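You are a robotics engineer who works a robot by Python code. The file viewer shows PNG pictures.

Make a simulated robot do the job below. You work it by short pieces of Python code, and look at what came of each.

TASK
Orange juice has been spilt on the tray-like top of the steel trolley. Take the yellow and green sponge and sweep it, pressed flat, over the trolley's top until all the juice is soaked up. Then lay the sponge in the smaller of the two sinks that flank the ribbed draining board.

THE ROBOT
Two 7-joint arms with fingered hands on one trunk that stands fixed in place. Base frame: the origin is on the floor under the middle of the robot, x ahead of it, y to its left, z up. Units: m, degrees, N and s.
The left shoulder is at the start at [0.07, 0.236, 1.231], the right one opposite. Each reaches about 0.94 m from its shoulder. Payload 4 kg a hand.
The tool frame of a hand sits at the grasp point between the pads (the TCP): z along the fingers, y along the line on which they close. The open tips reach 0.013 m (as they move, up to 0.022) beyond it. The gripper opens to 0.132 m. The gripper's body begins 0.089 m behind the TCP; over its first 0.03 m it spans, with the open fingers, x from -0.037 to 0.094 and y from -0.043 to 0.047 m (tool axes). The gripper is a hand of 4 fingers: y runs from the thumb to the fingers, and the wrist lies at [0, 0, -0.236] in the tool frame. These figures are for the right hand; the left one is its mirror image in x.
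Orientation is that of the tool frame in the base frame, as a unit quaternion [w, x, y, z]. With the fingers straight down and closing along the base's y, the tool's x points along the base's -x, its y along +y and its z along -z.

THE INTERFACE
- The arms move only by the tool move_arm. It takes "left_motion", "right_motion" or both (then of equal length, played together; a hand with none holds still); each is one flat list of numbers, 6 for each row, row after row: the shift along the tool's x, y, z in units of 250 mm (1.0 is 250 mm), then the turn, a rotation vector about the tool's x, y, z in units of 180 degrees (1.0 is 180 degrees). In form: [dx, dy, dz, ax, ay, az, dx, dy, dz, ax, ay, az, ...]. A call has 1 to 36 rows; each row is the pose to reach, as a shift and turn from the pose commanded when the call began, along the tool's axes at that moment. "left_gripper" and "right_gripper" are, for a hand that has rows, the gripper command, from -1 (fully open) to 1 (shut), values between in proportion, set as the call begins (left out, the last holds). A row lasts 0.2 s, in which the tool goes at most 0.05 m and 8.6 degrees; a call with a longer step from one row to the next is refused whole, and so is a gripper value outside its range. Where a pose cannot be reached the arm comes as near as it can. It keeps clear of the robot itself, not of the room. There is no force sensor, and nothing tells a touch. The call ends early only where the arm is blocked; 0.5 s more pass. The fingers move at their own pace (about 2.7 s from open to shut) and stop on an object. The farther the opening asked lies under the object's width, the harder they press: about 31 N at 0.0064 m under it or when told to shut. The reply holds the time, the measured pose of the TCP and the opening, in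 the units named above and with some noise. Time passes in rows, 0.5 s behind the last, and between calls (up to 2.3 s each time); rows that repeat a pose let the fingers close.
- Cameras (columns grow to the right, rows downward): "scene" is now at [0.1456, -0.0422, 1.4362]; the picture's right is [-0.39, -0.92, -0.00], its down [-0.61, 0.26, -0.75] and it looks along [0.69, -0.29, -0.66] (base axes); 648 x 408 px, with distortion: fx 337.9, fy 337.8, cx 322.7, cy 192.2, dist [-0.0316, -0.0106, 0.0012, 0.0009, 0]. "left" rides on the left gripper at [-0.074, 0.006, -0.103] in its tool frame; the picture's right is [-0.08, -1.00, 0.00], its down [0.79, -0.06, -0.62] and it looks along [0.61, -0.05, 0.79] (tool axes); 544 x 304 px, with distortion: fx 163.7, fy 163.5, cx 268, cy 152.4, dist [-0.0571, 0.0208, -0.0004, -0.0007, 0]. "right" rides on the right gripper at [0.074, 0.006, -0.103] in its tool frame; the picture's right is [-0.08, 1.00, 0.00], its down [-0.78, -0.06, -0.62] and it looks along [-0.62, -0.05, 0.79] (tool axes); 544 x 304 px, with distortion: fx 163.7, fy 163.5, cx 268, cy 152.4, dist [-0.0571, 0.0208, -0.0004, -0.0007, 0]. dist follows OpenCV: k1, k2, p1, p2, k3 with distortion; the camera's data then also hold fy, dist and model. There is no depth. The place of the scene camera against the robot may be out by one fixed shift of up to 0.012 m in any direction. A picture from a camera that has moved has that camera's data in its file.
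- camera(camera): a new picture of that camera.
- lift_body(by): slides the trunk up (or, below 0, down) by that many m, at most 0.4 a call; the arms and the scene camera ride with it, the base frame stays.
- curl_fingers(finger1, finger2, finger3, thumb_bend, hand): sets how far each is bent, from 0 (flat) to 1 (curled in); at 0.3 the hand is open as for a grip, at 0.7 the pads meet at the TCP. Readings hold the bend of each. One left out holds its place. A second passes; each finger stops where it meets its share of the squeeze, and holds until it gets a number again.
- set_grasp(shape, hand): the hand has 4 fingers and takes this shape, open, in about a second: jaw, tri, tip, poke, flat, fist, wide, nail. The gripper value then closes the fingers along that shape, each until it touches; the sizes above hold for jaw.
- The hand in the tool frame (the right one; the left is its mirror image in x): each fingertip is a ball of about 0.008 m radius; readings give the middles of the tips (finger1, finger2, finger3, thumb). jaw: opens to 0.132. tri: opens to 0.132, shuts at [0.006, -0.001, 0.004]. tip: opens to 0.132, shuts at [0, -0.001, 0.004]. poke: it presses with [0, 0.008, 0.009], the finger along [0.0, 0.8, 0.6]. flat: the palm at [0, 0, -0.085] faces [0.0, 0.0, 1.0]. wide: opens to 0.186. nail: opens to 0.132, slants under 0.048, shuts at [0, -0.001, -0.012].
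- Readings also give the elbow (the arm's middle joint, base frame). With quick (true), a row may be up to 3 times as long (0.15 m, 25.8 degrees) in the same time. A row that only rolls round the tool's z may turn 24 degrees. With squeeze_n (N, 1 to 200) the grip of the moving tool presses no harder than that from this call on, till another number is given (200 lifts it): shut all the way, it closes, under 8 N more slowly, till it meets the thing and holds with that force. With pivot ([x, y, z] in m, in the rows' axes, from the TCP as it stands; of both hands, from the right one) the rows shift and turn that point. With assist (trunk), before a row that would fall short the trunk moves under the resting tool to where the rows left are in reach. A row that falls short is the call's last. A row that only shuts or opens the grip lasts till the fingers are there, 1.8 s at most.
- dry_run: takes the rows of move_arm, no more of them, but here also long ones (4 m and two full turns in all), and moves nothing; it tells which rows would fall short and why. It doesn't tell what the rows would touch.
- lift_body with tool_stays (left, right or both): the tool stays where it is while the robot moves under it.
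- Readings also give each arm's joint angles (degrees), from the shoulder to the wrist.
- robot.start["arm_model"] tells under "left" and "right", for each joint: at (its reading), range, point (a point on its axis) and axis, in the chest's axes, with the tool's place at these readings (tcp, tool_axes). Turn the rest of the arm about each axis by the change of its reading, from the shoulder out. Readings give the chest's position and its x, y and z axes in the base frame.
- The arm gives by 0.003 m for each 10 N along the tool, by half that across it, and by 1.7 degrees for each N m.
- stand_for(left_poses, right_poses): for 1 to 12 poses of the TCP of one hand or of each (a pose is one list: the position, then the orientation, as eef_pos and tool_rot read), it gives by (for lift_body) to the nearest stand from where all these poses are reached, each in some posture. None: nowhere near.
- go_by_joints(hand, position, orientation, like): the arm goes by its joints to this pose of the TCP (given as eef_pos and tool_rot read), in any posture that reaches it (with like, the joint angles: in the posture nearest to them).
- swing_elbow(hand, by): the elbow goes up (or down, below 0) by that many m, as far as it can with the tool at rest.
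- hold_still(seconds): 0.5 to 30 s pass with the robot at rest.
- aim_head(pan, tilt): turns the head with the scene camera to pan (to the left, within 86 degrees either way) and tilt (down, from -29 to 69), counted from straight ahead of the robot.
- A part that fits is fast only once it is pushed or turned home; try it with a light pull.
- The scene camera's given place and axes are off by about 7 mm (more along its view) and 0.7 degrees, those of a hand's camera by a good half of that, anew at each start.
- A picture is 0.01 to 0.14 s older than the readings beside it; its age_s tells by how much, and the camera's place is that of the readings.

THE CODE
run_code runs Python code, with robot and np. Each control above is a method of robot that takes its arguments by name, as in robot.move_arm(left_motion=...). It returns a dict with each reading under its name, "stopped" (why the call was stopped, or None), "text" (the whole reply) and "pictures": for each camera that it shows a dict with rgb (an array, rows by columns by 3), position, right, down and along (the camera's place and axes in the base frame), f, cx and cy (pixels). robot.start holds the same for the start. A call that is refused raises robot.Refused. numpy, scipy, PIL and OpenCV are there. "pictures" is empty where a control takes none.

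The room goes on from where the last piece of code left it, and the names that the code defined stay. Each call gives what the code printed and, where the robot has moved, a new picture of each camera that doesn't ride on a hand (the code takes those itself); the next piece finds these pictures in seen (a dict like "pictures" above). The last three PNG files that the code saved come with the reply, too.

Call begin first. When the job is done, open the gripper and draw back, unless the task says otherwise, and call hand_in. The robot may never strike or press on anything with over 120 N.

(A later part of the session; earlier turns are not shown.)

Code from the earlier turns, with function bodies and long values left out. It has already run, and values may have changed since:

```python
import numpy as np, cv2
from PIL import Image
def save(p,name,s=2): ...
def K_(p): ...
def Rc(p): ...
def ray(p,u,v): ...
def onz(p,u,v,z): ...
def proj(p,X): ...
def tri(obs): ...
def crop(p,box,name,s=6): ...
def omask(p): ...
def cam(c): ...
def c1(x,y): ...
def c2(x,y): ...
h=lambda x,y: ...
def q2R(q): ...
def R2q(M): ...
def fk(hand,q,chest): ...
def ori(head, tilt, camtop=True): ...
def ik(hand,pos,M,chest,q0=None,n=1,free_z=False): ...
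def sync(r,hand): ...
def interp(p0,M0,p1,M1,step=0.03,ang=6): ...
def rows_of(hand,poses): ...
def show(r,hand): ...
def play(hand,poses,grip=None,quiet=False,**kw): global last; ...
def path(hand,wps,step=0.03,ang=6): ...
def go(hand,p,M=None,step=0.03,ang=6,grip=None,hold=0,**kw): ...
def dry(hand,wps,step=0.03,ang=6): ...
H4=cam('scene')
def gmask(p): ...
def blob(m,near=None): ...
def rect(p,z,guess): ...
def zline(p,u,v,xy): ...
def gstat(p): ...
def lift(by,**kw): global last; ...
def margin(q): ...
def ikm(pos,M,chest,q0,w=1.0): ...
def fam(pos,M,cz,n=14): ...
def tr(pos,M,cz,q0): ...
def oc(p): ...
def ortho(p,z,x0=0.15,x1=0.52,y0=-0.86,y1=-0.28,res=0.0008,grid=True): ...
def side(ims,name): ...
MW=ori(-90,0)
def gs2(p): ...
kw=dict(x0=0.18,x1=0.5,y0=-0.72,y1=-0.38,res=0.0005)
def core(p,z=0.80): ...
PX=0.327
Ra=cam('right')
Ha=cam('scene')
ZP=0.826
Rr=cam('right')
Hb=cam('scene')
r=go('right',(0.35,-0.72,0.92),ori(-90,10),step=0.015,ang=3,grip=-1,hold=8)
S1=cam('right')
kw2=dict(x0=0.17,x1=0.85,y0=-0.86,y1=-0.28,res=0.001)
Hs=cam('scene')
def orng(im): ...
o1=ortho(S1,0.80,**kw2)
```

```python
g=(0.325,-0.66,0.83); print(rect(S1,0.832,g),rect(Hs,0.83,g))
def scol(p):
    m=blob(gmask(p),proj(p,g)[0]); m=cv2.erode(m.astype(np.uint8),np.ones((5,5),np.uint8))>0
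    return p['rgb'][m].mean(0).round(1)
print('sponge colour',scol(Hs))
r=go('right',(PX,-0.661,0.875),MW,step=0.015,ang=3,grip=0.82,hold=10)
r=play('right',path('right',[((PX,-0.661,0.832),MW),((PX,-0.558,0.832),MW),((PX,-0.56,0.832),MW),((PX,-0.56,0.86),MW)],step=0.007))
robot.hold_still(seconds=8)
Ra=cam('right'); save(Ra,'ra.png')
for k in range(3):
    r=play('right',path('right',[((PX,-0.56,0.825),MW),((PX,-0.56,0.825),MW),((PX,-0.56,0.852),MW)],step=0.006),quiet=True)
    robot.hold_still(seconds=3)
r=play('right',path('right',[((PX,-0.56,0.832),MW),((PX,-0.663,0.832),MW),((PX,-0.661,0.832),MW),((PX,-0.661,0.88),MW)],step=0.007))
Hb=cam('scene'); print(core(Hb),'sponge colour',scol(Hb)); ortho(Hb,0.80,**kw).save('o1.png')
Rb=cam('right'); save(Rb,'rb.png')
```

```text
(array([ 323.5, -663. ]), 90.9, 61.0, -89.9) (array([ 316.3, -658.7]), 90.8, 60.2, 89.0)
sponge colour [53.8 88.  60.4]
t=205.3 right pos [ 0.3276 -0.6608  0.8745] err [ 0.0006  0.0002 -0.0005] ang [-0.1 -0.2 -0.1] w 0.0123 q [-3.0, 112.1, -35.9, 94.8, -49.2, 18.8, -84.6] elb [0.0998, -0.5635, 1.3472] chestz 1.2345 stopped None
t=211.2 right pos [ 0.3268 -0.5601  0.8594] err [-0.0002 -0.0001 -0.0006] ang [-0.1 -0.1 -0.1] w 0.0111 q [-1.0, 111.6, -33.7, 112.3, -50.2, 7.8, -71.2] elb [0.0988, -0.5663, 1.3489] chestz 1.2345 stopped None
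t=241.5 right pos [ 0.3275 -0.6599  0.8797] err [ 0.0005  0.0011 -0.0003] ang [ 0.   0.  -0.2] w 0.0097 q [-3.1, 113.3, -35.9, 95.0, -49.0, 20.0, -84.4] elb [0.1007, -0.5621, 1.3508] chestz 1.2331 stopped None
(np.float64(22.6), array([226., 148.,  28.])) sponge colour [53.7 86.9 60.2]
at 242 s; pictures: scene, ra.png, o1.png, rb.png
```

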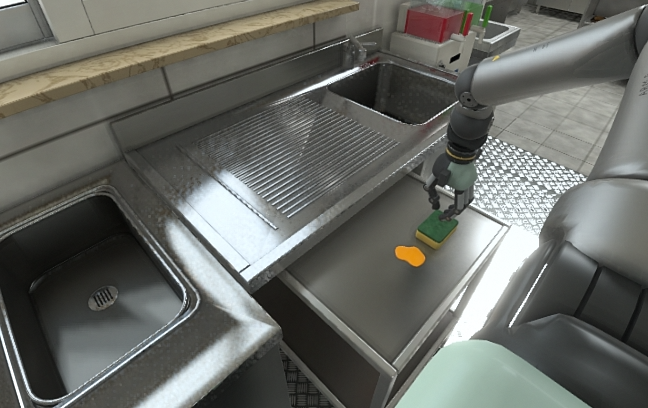

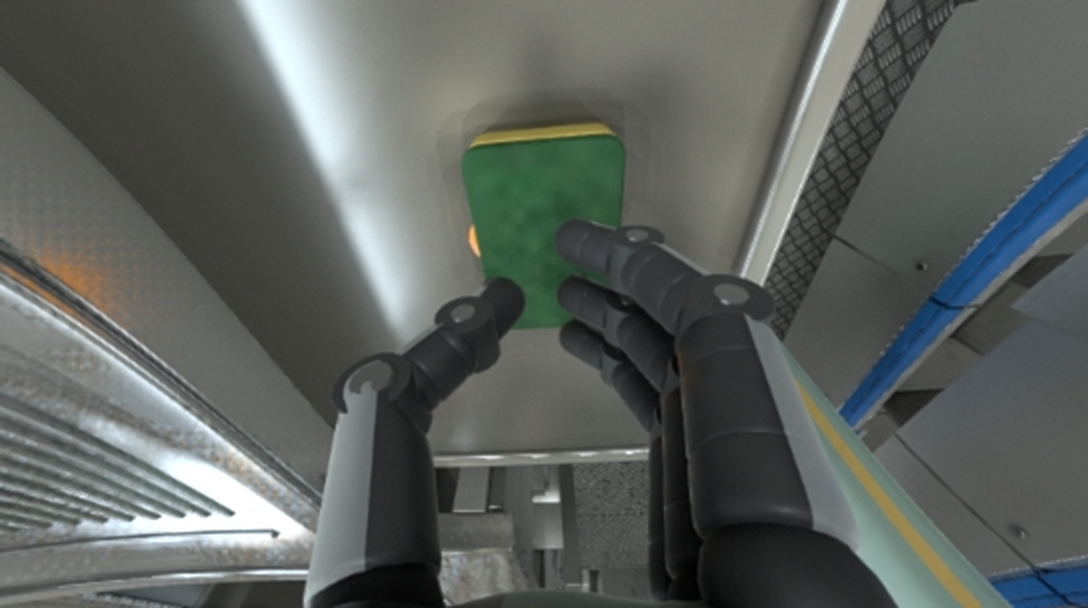

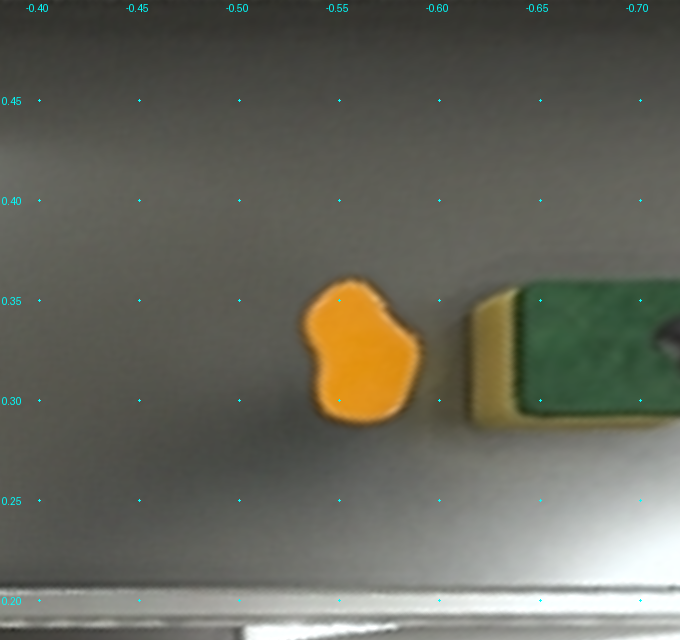

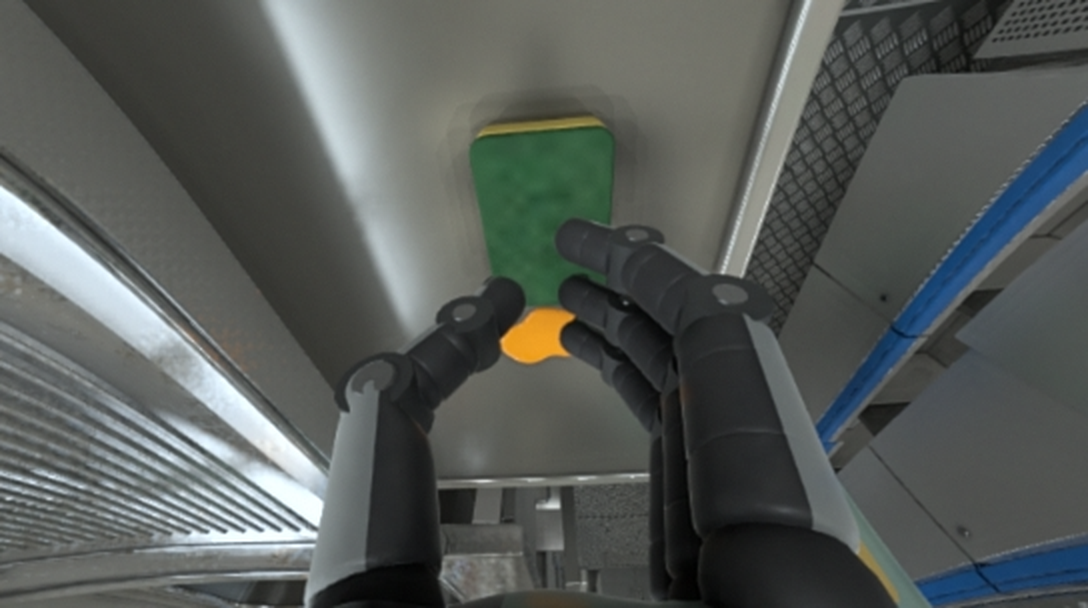

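```python
print(rect(Rb,0.832,g))
ZP=0.821
r=play('right',path('right',[((PX,-0.661,0.83),MW),((PX,-0.661,ZP),MW),((PX,-0.661,ZP),MW)],step=0.005))
r=play('right',path('right',[((PX,-0.585,ZP),MW)],step=0.008)); Ra=cam('right'); print(gs2(Ra))
w=[((PX+0.025*np.sin(a),-0.56-0.025*np.cos(a),ZP),MW) for a in np.linspace(0,8*np.pi,49)[1:]]
r=play('right',path('right',w,step=0.02)); Ra=cam('right'); print(gs2(Ra)); save(Ra,'ra.png')
r=play('right',path('right',[((PX,-0.664,ZP),MW),((PX,-0.661,ZP),MW)],step=0.008))
r=play('right',path('right',[((PX,-0.661,0.88),MW)],step=0.007))
Hb=cam('scene'); print(core(Hb),'sponge colour',scol(Hb)); ortho(Hb,0.80,**kw).save('o1.png')
```

```text
(array([ 322.4, -663.1]), 90.4, 61.4, 89.7)
t=244.6 right pos [ 0.3272 -0.6607  0.827 ] err [0.0002 0.0003 0.006 ] ang [-0.2 -0.  -0. ] w 0.0131 q [-9.6, 106.2, -31.3, 90.9, -48.5, 15.2, -86.5] elb [0.1119, -0.5768, 1.3092] chestz 1.2335 stopped None
t=247.2 right pos [ 0.3269 -0.5889  0.8268] err [-0.0001 -0.0039  0.0058] ang [-0.6  0.1 -0. ] w 0.0096 q [-6.1, 107.7, -32.3, 105.2, -48.8, 7.3, -76.1] elb [0.1083, -0.5738, 1.3197] chestz 1.2331 stopped None
(3913, 266.15, 104.99, 1373)
t=254.8 right pos [ 0.3277 -0.5861  0.8272] err [ 0.0007 -0.0011  0.0062] ang [-0.1 -0.1 -0. ] w 0.0095 q [-7.5, 108.5, -31.9, 105.4, -47.3, 8.0, -75.6] elb [0.1069, -0.5678, 1.3268] chestz 1.2351 stopped None
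t=257.8 right pos [ 0.3261 -0.5834  0.8272] err [-0.0009  0.0016  0.0062] ang [ 0.1  0.1 -0. ] w 0.0095 q [-7.6, 108.5, -32.0, 105.6, -47.3, 8.2, -75.4] elb [0.1096, -0.5685, 1.3258] chestz 1.2355 stopped None
(4600, 267.86, 119.33, 522)
t=261.0 right pos [ 0.3301 -0.6579  0.8285] err [0.0031 0.0031 0.0075] ang [ 0.1 -0.2 -0. ] w 0.0094 q [-11.2, 106.8, -30.7, 91.1, -47.1, 15.8, -85.7] elb [0.1138, -0.5743, 1.3125] chestz 1.2343 stopped None
t=263.2 right pos [ 0.3264 -0.6607  0.8798] err [-0.0006  0.0003 -0.0002] ang [ 0.2  0.  -0. ] w 0.0127 q [-4.5, 113.9, -35.8, 95.0, -47.5, 20.6, -83.8] elb [0.1047, -0.5593, 1.356] chestz 1.235 stopped None
(np.float64(22.7), array([226., 148.,  29.])) sponge colour [54.2 87.8 60.8]
at 263 s; pictures: scene, ra.png, o1.png
```

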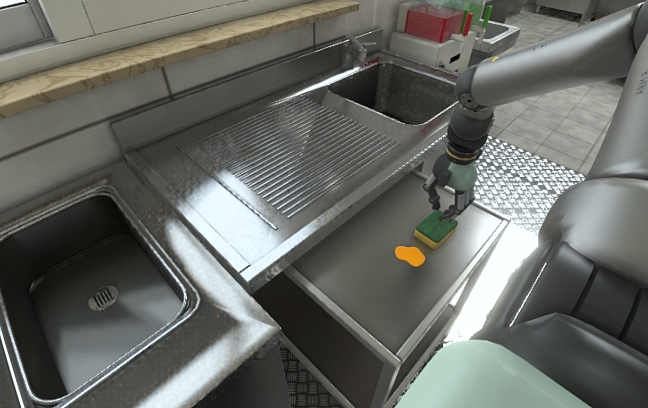

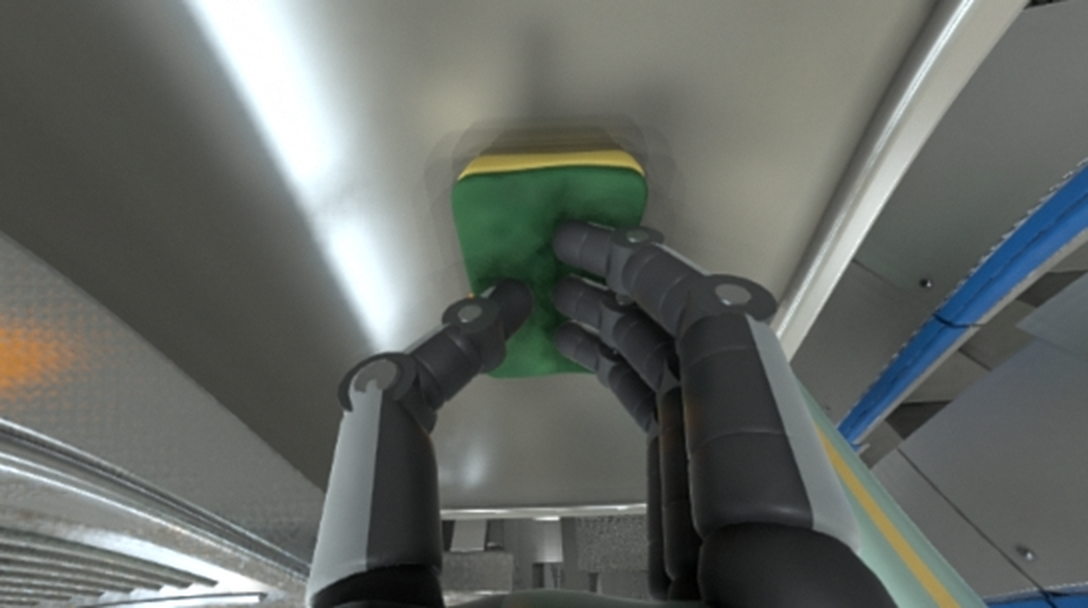

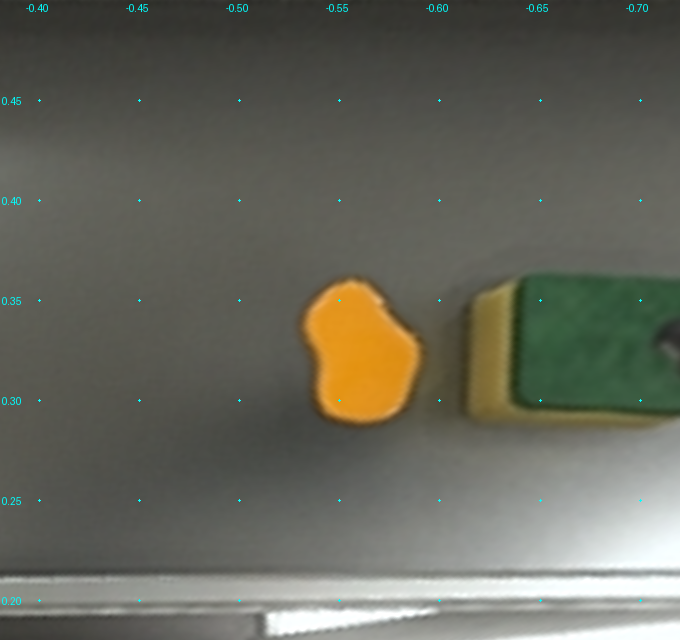

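```python
kw3=dict(x0=0.15,x1=0.52,y0=-0.88,y1=-0.28,res=0.0008)
a=ortho(H4,0.812,**kw3); b=ortho(Hb,0.812,**kw3); c=ortho(Hs,0.812,**kw3)
o=Image.new('RGB',(a.width*2,a.height*2)); o.paste(a,(0,0)); o.paste(c,(a.width,0)); o.paste(b,(0,a.height)); o.paste(Image.blend(c,b,0.5),(a.width,a.height)); o.save('o1.png')
for n,p in [('H4',H4),('Hs',Hs),('now',Hb)]: print(n,onz(p,*oc(p),0.80))
```

```text
H4 [ 0.322  -0.5589  0.8   ]
Hs [ 0.3218 -0.5589  0.8   ]
now [ 0.3217 -0.5592  0.8   ]
at 263 s; pictures: o1.png
```

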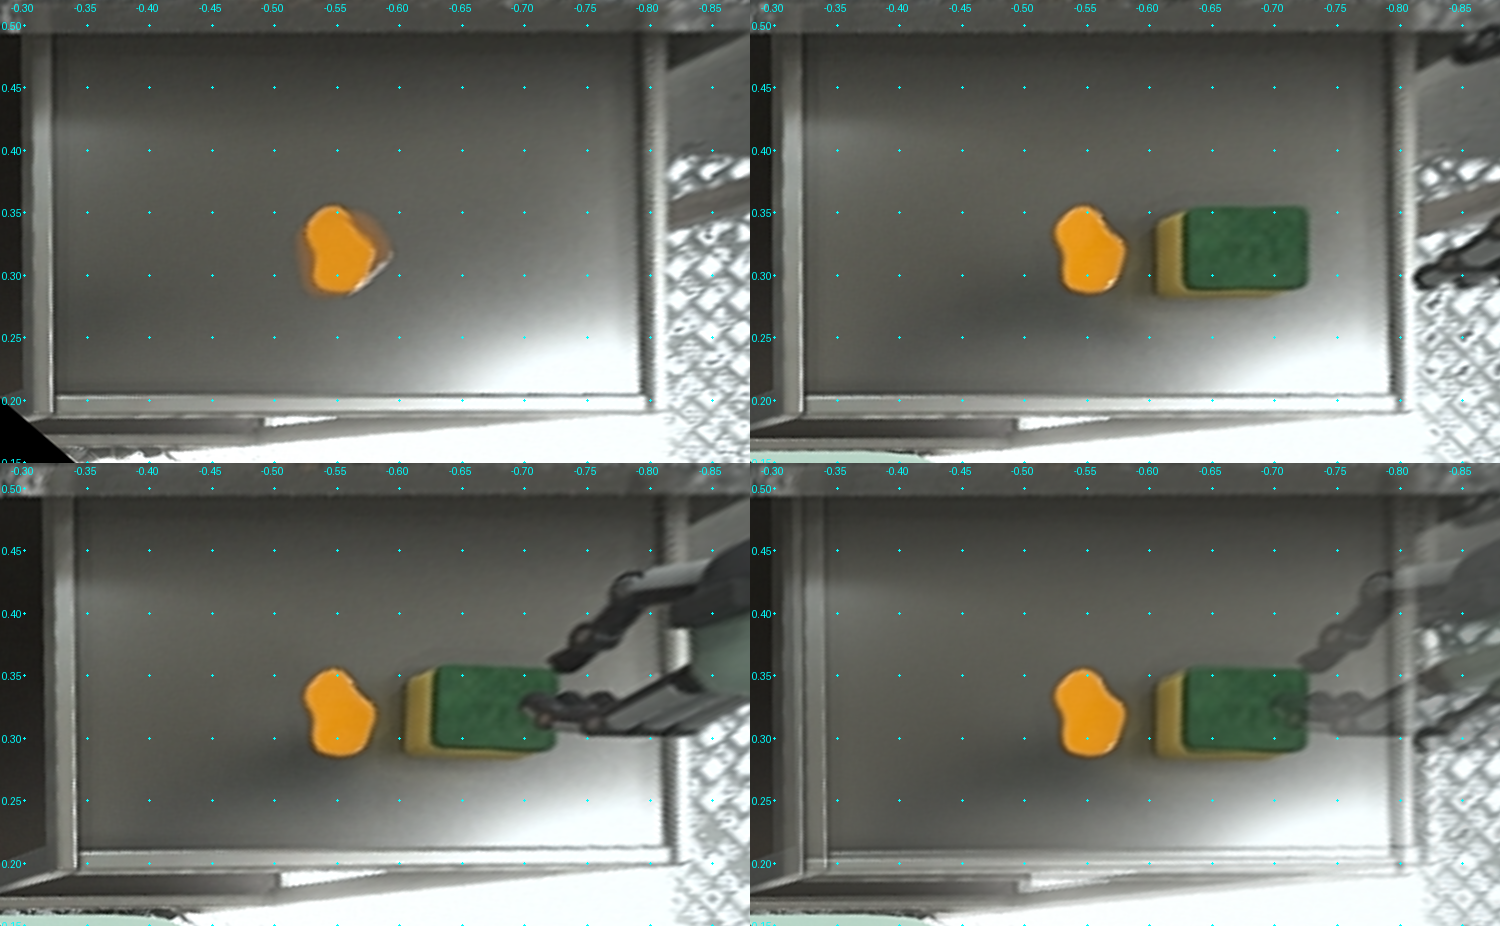

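```python
r=go('right',(PX,-0.661,0.88),MW,grip=-0.6,hold=9)
Ra=cam('right'); rc=rect(Ra,0.832,g); print(rc)
hdg=rc[3] if rc[3]<0 else rc[3]-180
Gs=np.array([rc[0][0]/1000-0.002,rc[0][1]/1000+0.002,0.8225]); Ms=ori(hdg,0); print(Gs,hdg)
r=play('right',path('right',[(Gs+[0,0,0.03],Ms),(Gs,Ms),(Gs,Ms)],step=0.008))
r=go('right',Gs,Ms,grip=0.33,hold=7,squeeze_n=14); print(r['right_fingertips'])
Ra=cam('right'); print(gs2(Ra)); save(Ra,'ra.png')
r=go('right',Gs+[0,0,0.015],Ms,step=0.005,hold=1)
Rb=cam('right'); print(gs2(Rb)); save(Rb,'rb.png')
```

```text
t=266.9 right pos [ 0.3269 -0.6608  0.8799] err [-0.0001  0.0002 -0.0001] ang [ 0.2  0.  -0. ] w 0.106 q [-4.6, 113.9, -35.7, 95.0, -47.6, 20.6, -83.8] elb [0.1047, -0.5593, 1.356] chestz 1.235 stopped None
(array([ 324.6, -661.8]), 90.8, 61.7, 86.8)
[ 0.3226 -0.6598  0.8225] -93.2
t=268.9 right pos [ 0.3223 -0.6598  0.8225] err [-0.0003 -0.      0.    ] ang [ 0.1 -0.1 -0. ] w 0.106 q [-8.9, 106.8, -33.6, 92.1, -46.5, 15.1, -82.5] elb [0.1076, -0.5751, 1.3142] chestz 1.235 stopped None
t=272.0 right pos [ 0.3224 -0.6594  0.8228] err [-0.0002  0.0004  0.0003] ang [-0.1 -0.1  0.1] w 0.0426 q [-8.9, 106.9, -33.7, 92.2, -46.5, 15.1, -82.5] elb [0.1081, -0.5741, 1.311] chestz 1.235 stopped None
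[[0.0226, 0.0239, 0.0059], [-0.0006, 0.0243, 0.0048], [-0.0233, 0.0252, 0.0053], [-0.001, -0.0371, 0.0041]]
(8143, 255.89, 133.07, 725)
t=272.9 right pos [ 0.3225 -0.66    0.8377] err [-0.0001 -0.0002  0.0002] ang [-0.1 -0.1  0.1] w 0.0434 q [-7.0, 108.9, -35.2, 93.5, -46.3, 16.3, -81.7] elb [0.1082, -0.5713, 1.3287] chestz 1.235 stopped None
(8000, 255.64, 132.23, 611)
at 273 s; pictures: scene, ra.png, rb.png
```

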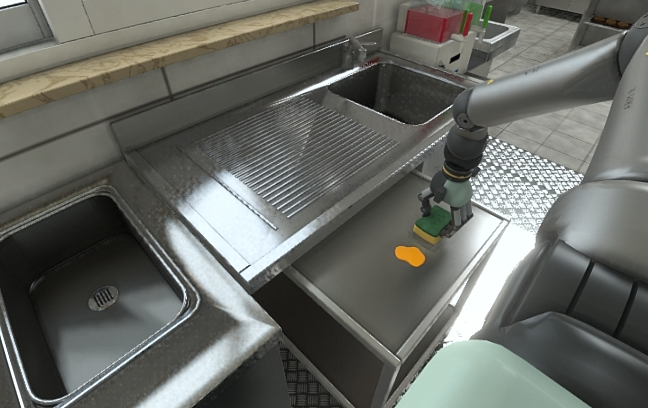

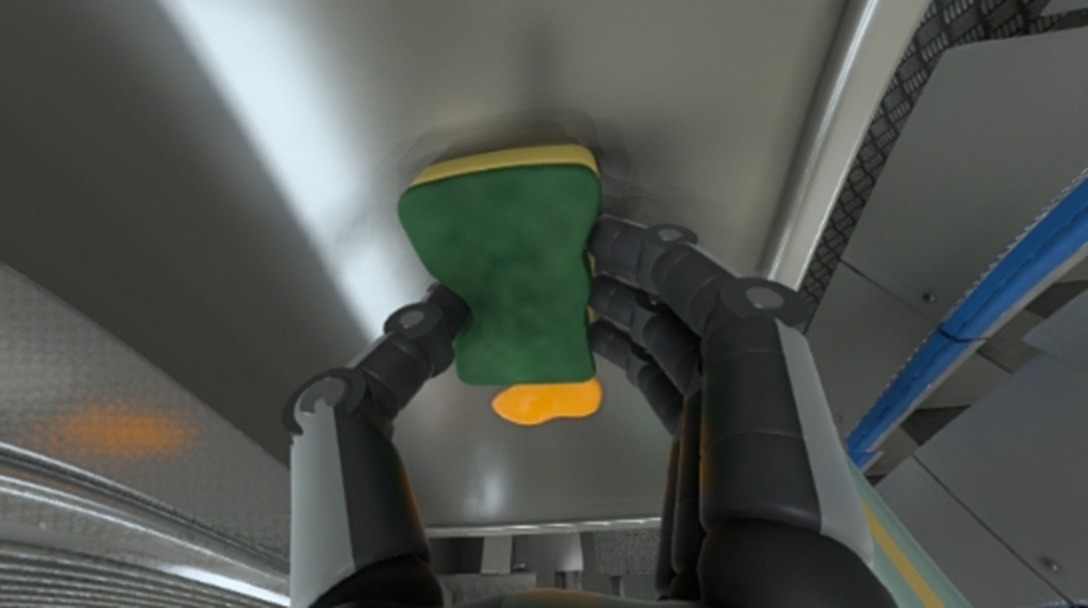

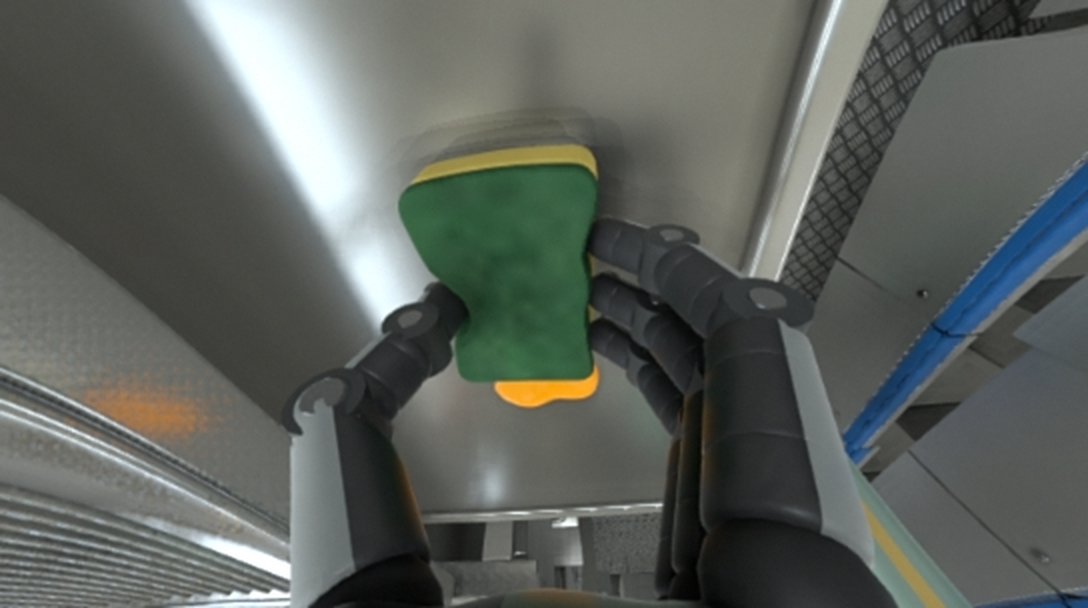

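```python
ZW=0.8165
w=[((0.3226,-0.66,ZW),MW),((0.385,-0.69,ZW),MW),((0.385,-0.45,ZW),MW),((0.35,-0.45,ZW),MW),((0.35,-0.69,ZW),MW)]
r=play('right',path('right',w[:1],step=0.005)+path('right',w,step=0.012)[2:])
Ra=cam('right'); print(gs2(Ra))
w=[((0.315,-0.69,ZW),MW),((0.315,-0.45,ZW),MW),((0.28,-0.45,ZW),MW),((0.28,-0.69,ZW),MW),((0.32,-0.69,ZW),MW)]
r=play('right',path('right',w,step=0.012))
Ra=cam('right'); print(gs2(Ra)); save(Ra,'ra.png')
Hc=cam('scene'); print(core(Hc),onz(Hc,*oc(Hc),0.80)); side([ortho(Hb,0.812,**kw3),ortho(Hc,0.812,**kw3)],'o1.png')
```

```text
t=280.6 right pos [ 0.3507 -0.4718  0.8182] err [0.0007 0.0022 0.0017] ang [ 0.2  0.1 -0.1] w 0.0434 q [-27.7, 99.9, 0.4, 117.3, -61.2, -4.2, -61.3] elb [0.1254, -0.5786, 1.2691] chestz 1.2307 stopped None
t=284.6 right pos [ 0.3502 -0.6883  0.819 ] err [0.0002 0.0017 0.0025] ang [ 0.2  0.1 -0. ] w 0.0434 q [-25.3, 102.6, -12.4, 80.1, -53.6, 17.6, -92.6] elb [0.1271, -0.5739, 1.2789] chestz 1.2296 stopped None
(8608, 254.99, 137.67, 757)
t=292.2 right pos [ 0.2795 -0.5672  0.8189] err [-0.0005  0.0028  0.0024] ang [ 0.2 -0.1 -0. ] w 0.0434 q [-0.8, 113.6, -46.2, 114.2, -38.5, 5.3, -73.4] elb [0.0942, -0.5645, 1.3482] chestz 1.2296 stopped None
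t=295.4 right pos [ 0.3188 -0.6896  0.8181] err [-0.0012  0.0004  0.0016] ang [-0.   0.3 -0.1] w 0.043 q [-12.8, 105.9, -31.0, 85.4, -46.7, 18.8, -89.8] elb [0.1153, -0.576, 1.3028] chestz 1.2296 stopped None
(8692, 256.88, 136.37, 843)
(np.float64(22.6), array([226., 148.,  30.])) [ 0.3219 -0.5585  0.8   ]
at 295 s; pictures: scene, ra.png, o1.png
```

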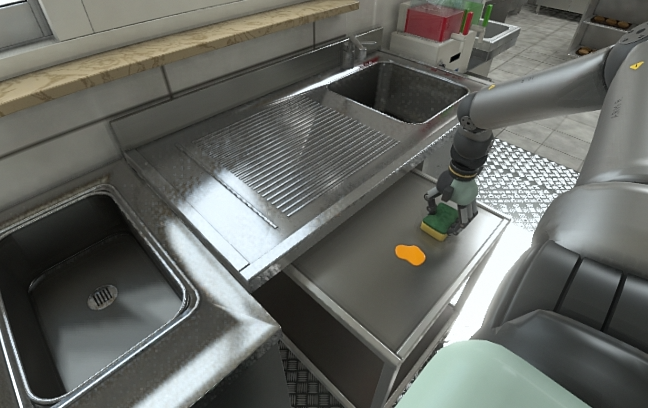

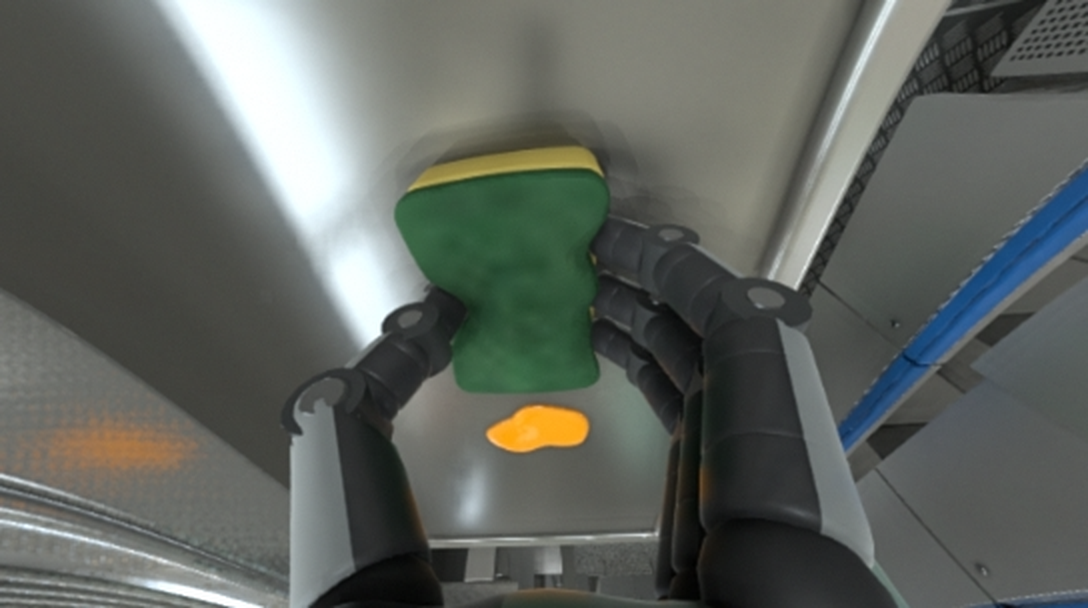

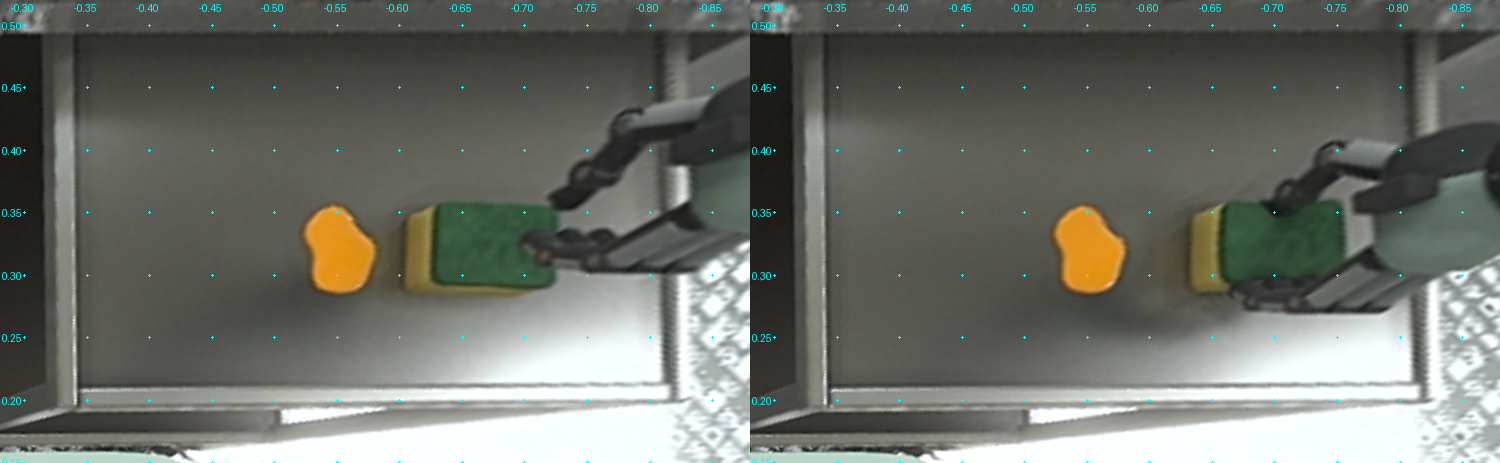

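```python
r=go('right',(0.32,-0.688,0.8215),MW,step=0.003,hold=1)
r=go('right',(0.32,-0.688,0.8215),MW,grip=-0.4,hold=6)
Ra=cam('right'); g=(0.322,-0.69,0.83); rc=rect(Ra,0.831,g); print(rc)
hdg=rc[3] if rc[3]<0 else rc[3]-180
Gs=np.array([rc[0][0]/1000-0.002,rc[0][1]/1000+0.001,0.819]); Ms=ori(hdg,0); print(Gs,hdg)
r=go('right',Gs,Ms,step=0.003,hold=2)
r=go('right',Gs,Ms,grip=0.33,hold=7,squeeze_n=14); print(r['right_fingertips'])
r=go('right',Gs+[0,0,0.04],Ms,step=0.006,hold=1)
Rb=cam('right'); print(gs2(Rb)); save(Rb,'rb.png')
w=[((0.37,-0.56,0.94),ori(-70,0)),((0.56,-0.40,0.95),ori(-40,0)),((0.61,-0.03,0.95),ori(0,0))]
dry('right',w,step=0.035,ang=6)
```

```text
t=296.2 right pos [ 0.3203 -0.6877  0.8218] err [0.0003 0.0003 0.0003] ang [ 0.   0.  -0.1] w 0.043 q [-11.9, 106.6, -32.0, 86.3, -46.4, 18.8, -89.2] elb [0.1125, -0.5733, 1.3053] chestz 1.2303 stopped None
t=298.5 right pos [ 0.3204 -0.6879  0.8213] err [ 0.0004  0.0001 -0.0002] ang [ 0.1  0.1 -0.1] w 0.0904 q [-11.9, 106.5, -31.9, 86.2, -46.4, 18.8, -89.2] elb [0.1125, -0.5733, 1.3053] chestz 1.2303 stopped None
(array([ 324.3, -690.8]), 90.6, 61.4, -88.8)
[ 0.3223 -0.6898  0.819 ] -88.8
t=299.4 right pos [ 0.3227 -0.691   0.8179] err [ 0.0004 -0.0012 -0.0011] ang [ 0.1  0.2 -0.2] w 0.0904 q [-13.6, 105.9, -30.0, 85.1, -47.0, 18.9, -90.8] elb [0.1156, -0.5732, 1.301] chestz 1.2303 stopped None
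t=302.5 right pos [ 0.3227 -0.6908  0.8184] err [ 0.0004 -0.001  -0.0006] ang [ 0.2  0.2 -0.2] w 0.0433 q [-13.6, 105.9, -30.0, 85.2, -47.0, 18.9, -90.8] elb [0.1156, -0.5732, 1.301] chestz 1.2303 stopped None
[[0.022, 0.0262, 0.0059], [0.0001, 0.0257, 0.0062], [-0.0229, 0.0262, 0.006], [-0.0003, -0.0372, 0.0044]]
t=304.3 right pos [ 0.3215 -0.6898  0.8583] err [-0.0008  0.     -0.0007] ang [ 0.2  0.2 -0.2] w 0.0439 q [-8.3, 111.0, -34.4, 88.1, -47.3, 22.2, -89.3] elb [0.1122, -0.5652, 1.3345] chestz 1.2303 stopped None
(8418, 257.27, 135.91, 742)
24 right hand would fall short: row 18, 19, 20, 21, 22, 23, 24 (row 18: joint 1, 2 at its end (1 is at the shoulder); short by 0.007 m and 1.0 degrees; another posture of the arm reaches the last pose; with assist the robot looks for a place from which the rows are in reach)
right fingertips at the last pose, as now bent (base frame): [[0.633, -0.056, 0.944], [0.61, -0.056, 0.944], [0.587, -0.056, 0.945], [0.61, 0.007, 0.946]]
at 304 s; pictures: scene, rb.png
```

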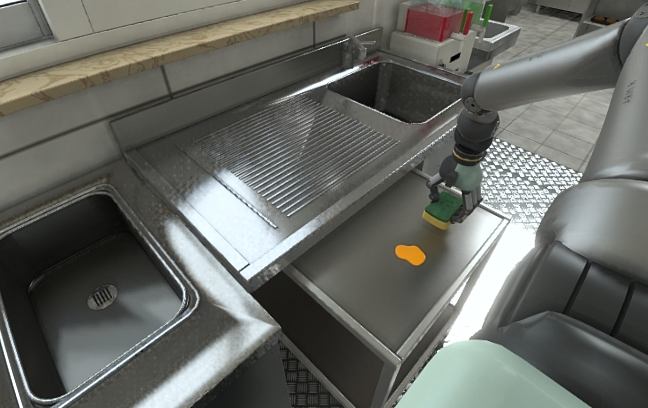

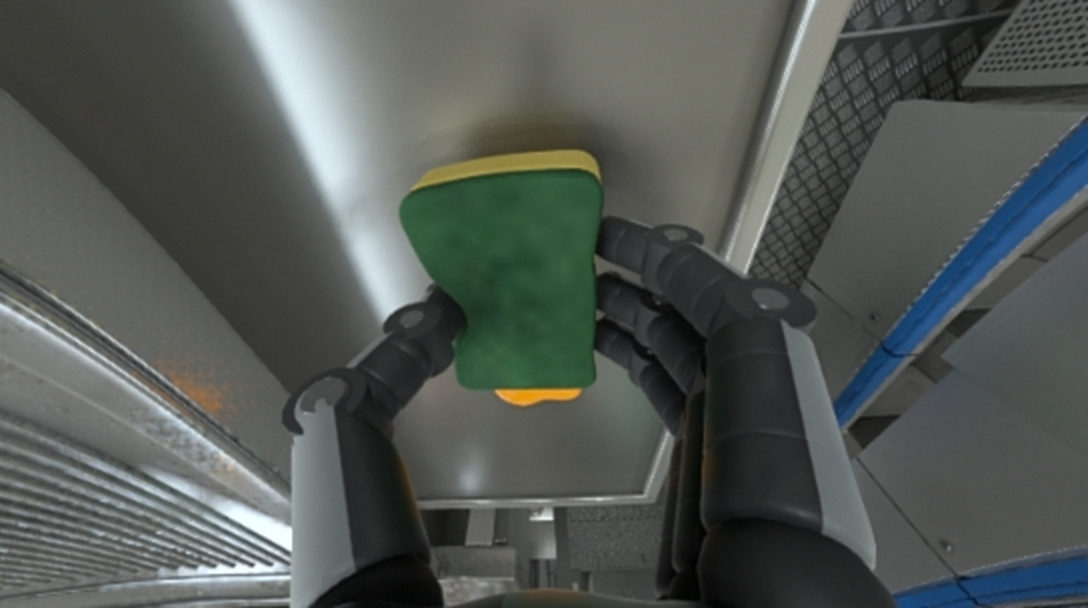

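```python
r=go('right',(0.34,-0.64,0.875),ori(-75,0),step=0.015,ang=4)
r=robot.swing_elbow(hand='right',by=-0.16); show(r,'right')
Rb=cam('right'); print(gs2(Rb))
w=[((0.40,-0.56,0.93),ori(-70,0)),((0.56,-0.40,0.94),ori(-40,0)),((0.61,-0.03,0.94),ori(0,0))]
dry('right',w,step=0.035,ang=6)
```

```text
t=305.5 right pos [ 0.3403 -0.6399  0.8747] err [ 0.0003  0.0001 -0.0003] ang [ 0.  -0.2  0.1] w 0.0439 q [-8.0, 114.9, -31.9, 97.9, -46.6, 19.3, -95.0] elb [0.1144, -0.5585, 1.3585] chestz 1.2303 stopped None
t=308.6 right pos [ 0.3405 -0.6407  0.8752] err [ 0.0005 -0.0007  0.0002] ang [-0.   0.2  0.1] w 0.0439 q [49.5, 97.2, -62.2, 92.6, -77.3, 4.0, -108.0] elb [0.0667, -0.5835, 1.2499] chestz 1.2285 stopped None
(8518, 257.37, 136.21, 698)
22 right hand would fall short: row 16, 17, 18, 19, 20, 21, 22 (row 16: joint 1, 2 at its end (1 is at the shoulder); short by 0.009 m and 1.0 degrees; another posture of the arm reaches the last pose; with assist the robot looks for a place from which the rows are in reach)
right fingertips at the last pose, as now bent (base frame): [[0.633, -0.056, 0.934], [0.61, -0.056, 0.934], [0.587, -0.056, 0.935], [0.61, 0.007, 0.936]]
at 309 s; pictures: scene
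```

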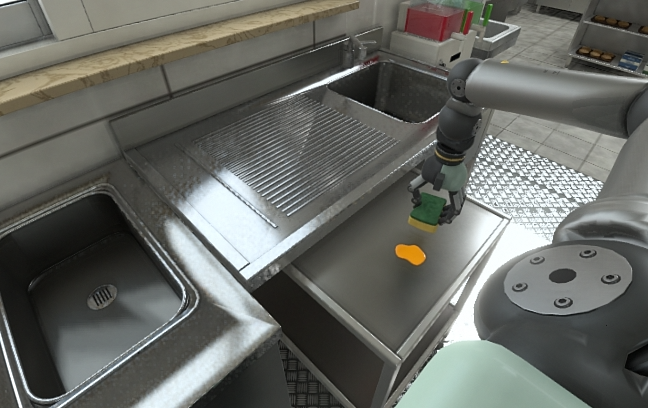

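```python
r=lift(0.12,tool_stays='right')
r=robot.swing_elbow(hand='right',by=-0.1); show(r,'right')
Rb=cam('right'); print(gs2(Rb))
dry('right',w,step=0.035,ang=6)
```

```text
t=311.1 right pos [ 0.3398 -0.6399  0.8742] err [-0.0002  0.0001 -0.0008] ang [-0.   0.2  0.1] w 0.0439 q [43.5, 89.6, -73.8, 85.1, -59.8, 2.0, -109.0] elb [0.0998, -0.581, 1.3308] chestz 1.3468 stopped None
t=313.9 right pos [ 0.3401 -0.6402  0.8745] err [ 0.0001 -0.0002 -0.0005] ang [-0.   0.2  0.1] w 0.0439 q [-14.5, 69.0, 13.0, 78.7, -83.4, -19.5, -122.5] elb [0.0705, -0.5652, 1.2264] chestz 1.3472 stopped None
(8480, 257.11, 136.39, 749)
22 every row is in reach
right fingertips at the last pose, as now bent (base frame): [[0.633, -0.056, 0.934], [0.61, -0.056, 0.934], [0.587, -0.056, 0.935], [0.61, 0.007, 0.936]]
at 314 s; pictures: scene
```

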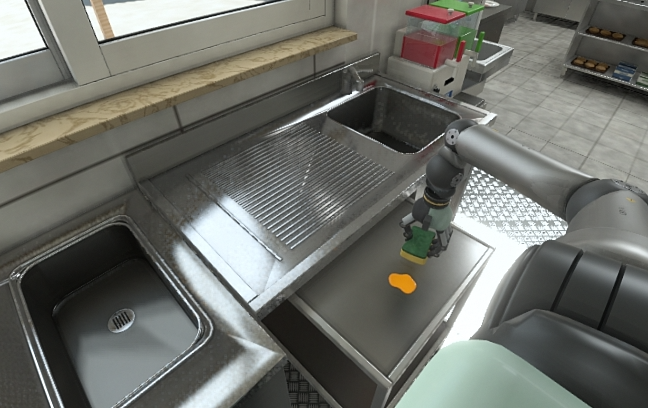

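```python
w=[((0.39,-0.56,0.945),ori(-70,0)),((0.56,-0.40,0.95),ori(-40,0)),((0.61,-0.03,0.95),ori(0,0))]
dry('right',w,step=0.035,ang=6)
r=play('right',path('right',w[:2],step=0.018,ang=4))
Rb=cam('right'); print(gs2(Rb))
if not r['stopped']:
    r=play('right',path('right',w[2:],step=0.02,ang=4))
robot.aim_head(pan=-5,tilt=45)
Rb=cam('right'); print(gs2(Rb)); save(Rb,'rb.png')
```

```text
22 every row is in reach
right fingertips at the last pose, as now bent (base frame): [[0.633, -0.056, 0.944], [0.61, -0.056, 0.944], [0.587, -0.056, 0.945], [0.61, 0.007, 0.946]]
t=318.6 right pos [ 0.5612 -0.4002  0.95  ] err [ 0.0012 -0.0002  0.    ] ang [-0.3 -0.   0. ] w 0.0439 q [83.9, 53.8, -96.6, 80.3, -77.9, -1.9, -113.4] elb [0.3004, -0.4964, 1.3263] chestz 1.3525 stopped None
(8513, 257.76, 136.25, 611)
t=323.5 right pos [ 0.6121 -0.029   0.9501] err [0.0021 0.001  0.0001] ang [ 0.  -0.3 -0.1] w 0.0439 q [90.7, 3.8, -111.7, 61.9, -70.7, 10.1, -120.0] elb [0.4198, -0.2267, 1.3524] chestz 1.3578 stopped None
(8578, 256.97, 135.84, 665)
at 325 s; pictures: scene, rb.png
```

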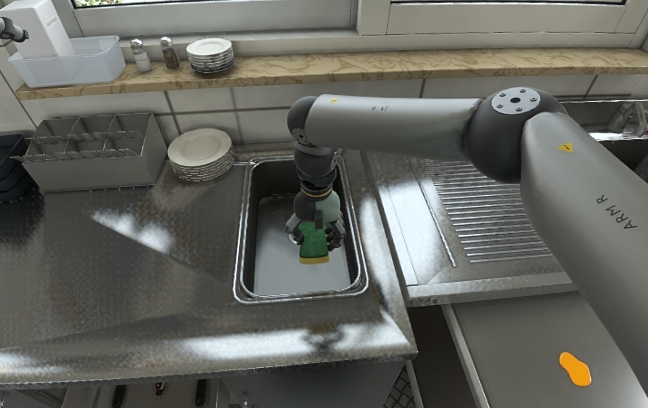

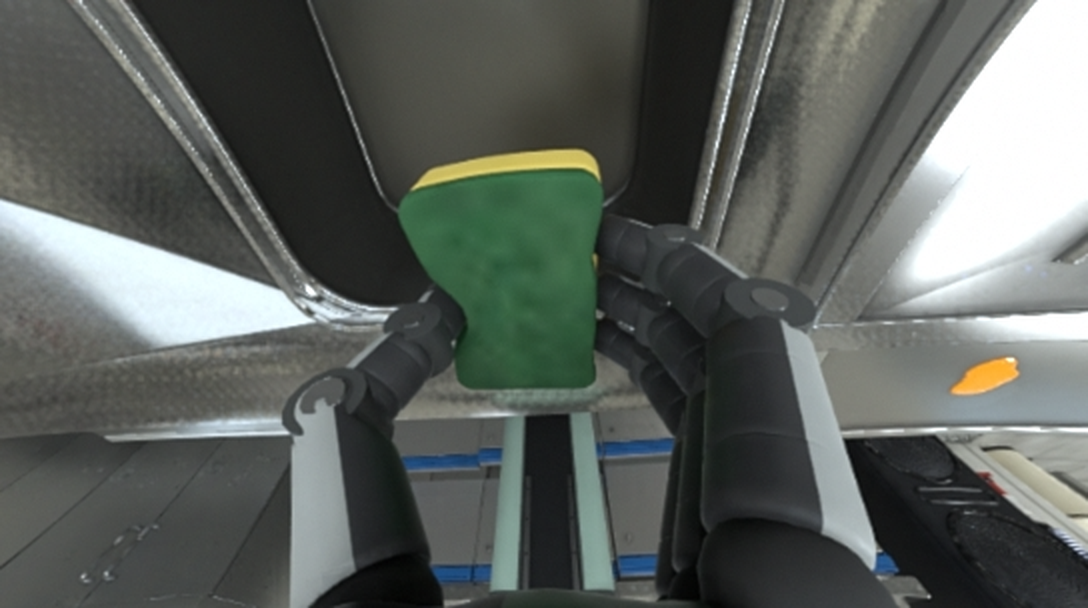

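```python
M0=ori(0,0)
dry('right',[((0.655,0.005,0.93),M0)],step=0.015)
r=go('right',(0.655,0.005,0.93),M0,step=0.015,hold=1)
Ra=cam('right'); Ha=cam('scene')
kw4=dict(x0=0.45,x1=0.85,y0=-0.2,y1=0.22,res=0.0008)
side([ortho(Ra,0.845,**kw4),ortho(Ha,0.845,**kw4)],'o1.png')
```

```text
5 every row is in reach
right fingertips at the last pose, as now bent (base frame): [[0.678, -0.021, 0.924], [0.655, -0.021, 0.924], [0.632, -0.021, 0.925], [0.655, 0.042, 0.926]]
t=327.3 right pos [0.6557 0.0044 0.9291] err [ 0.0007 -0.0006 -0.0009] ang [ 0.   0.  -0.1] w 0.0439 q [86.0, -14.4, -124.7, 28.7, -68.4, 26.8, -130.3] elb [0.3973, -0.1229, 1.317] chestz 1.3551 stopped None
at 327 s; pictures: scene, o1.png
```

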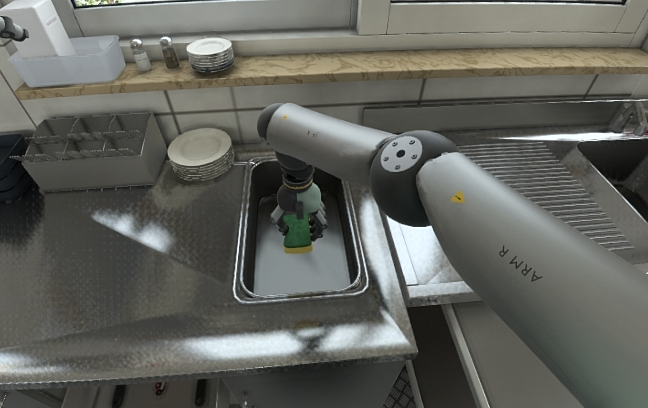

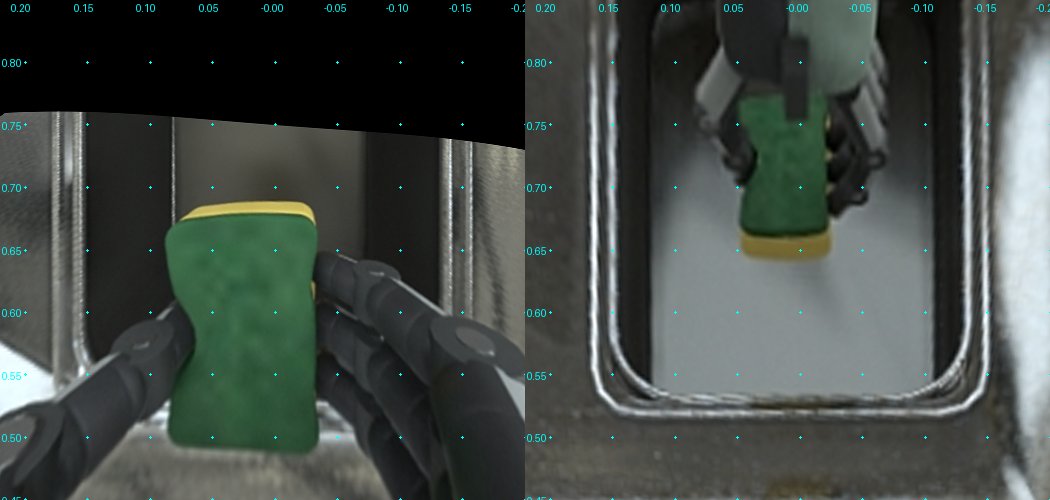

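```python
r=lift(-0.12,tool_stays='right')
r=lift(-0.10)
r=lift(-0.07)
r=robot.hold_still(seconds=0.5); show(r,'right'); print(r['left_eef_pos'])
Ra=cam('right'); print(gs2(Ra)); save(Ra,'ra.png')
dry('right',[((0.655,0.005,0.68),M0)],step=0.015)
```

```text
t=329.7 right pos [0.6553 0.006  0.9308] err [0.0003 0.001  0.0008] ang [ 0.   0.  -0.1] w 0.0439 q [99.3, -9.4, -117.2, 40.6, -77.6, 27.6, -129.1] elb [0.4047, -0.148, 1.2762] chestz 1.2361 stopped None
t=331.4 right pos [0.6542 0.0043 0.8312] err [-0.0008 -0.0007  0.0012] ang [ 0.   0.  -0.1] w 0.0439 q [99.8, -9.5, -117.4, 40.6, -77.7, 28.1, -129.1] elb [0.4057, -0.153, 1.1751] chestz 1.1324 stopped None
t=332.8 right pos [0.6531 0.0055 0.7605] err [-0.0019  0.0005  0.0005] ang [ 0.   0.  -0.1] w 0.0439 q [99.6, -9.5, -117.3, 40.5, -77.7, 27.9, -129.2] elb [0.405, -0.1497, 1.1035] chestz 1.0643 stopped None
t=333.4 right pos [0.6534 0.0035 0.7601] err [-0.0016 -0.0015  0.0001] ang [ 0.   0.  -0.1] w 0.0439 q [99.5, -9.5, -117.3, 40.5, -77.7, 27.8, -129.2] elb [0.405, -0.1497, 1.1035] chestz 1.0642 stopped None
[0.5992, 0.4228, 1.1195]
(8569, 257.27, 136.12, 669)
6 every row is in reach
right fingertips at the last pose, as now bent (base frame): [[0.679, -0.021, 0.674], [0.656, -0.021, 0.674], [0.633, -0.021, 0.675], [0.656, 0.042, 0.676]]
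at 333 s; pictures: scene, ra.png
```

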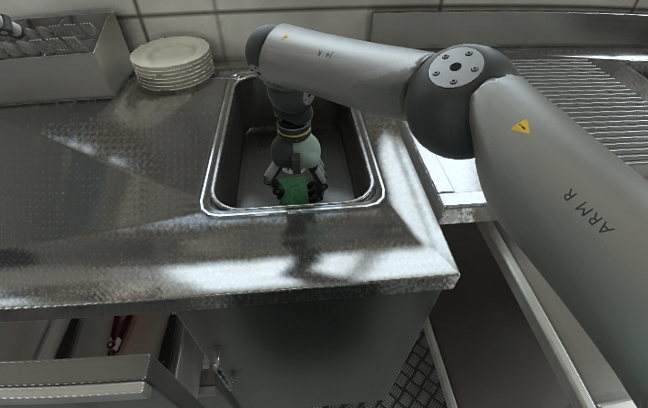

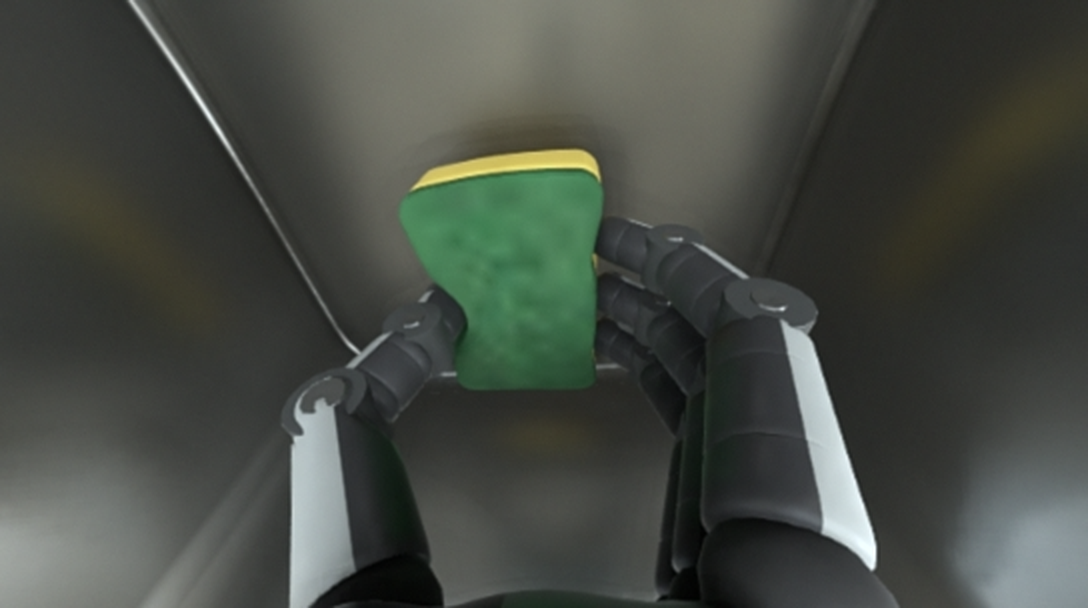

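```python
b0=gs2(Ra)
for z in [0.735,0.725,0.72,0.716,0.712,0.708,0.704,0.70,0.696,0.692,0.688]:
    r=go('right',(0.654,0.005,z),M0,step=0.008,hold=1,quiet=True); Rr=cam('right'); s=gs2(Rr)
    print(z,r['right_eef_pos'],s)
    if s[0]>b0[0]+130 or r['right_eef_pos'][2]-z>0.0028 or r['stopped']: break
save(Rr,'ra.png')
```

```text
0.735 [0.6553, 0.0056, 0.7351] (8598, 257.32, 136.09, 633)
0.725 [0.6559, 0.0054, 0.7245] (8561, 257.36, 135.99, 661)
0.72 [0.6541, 0.0052, 0.7193] (8588, 257.37, 135.9, 674)
0.716 [0.6556, 0.0048, 0.7171] (8787, 257.49, 137.39, 754)
at 337 s; pictures: scene, ra.png
```

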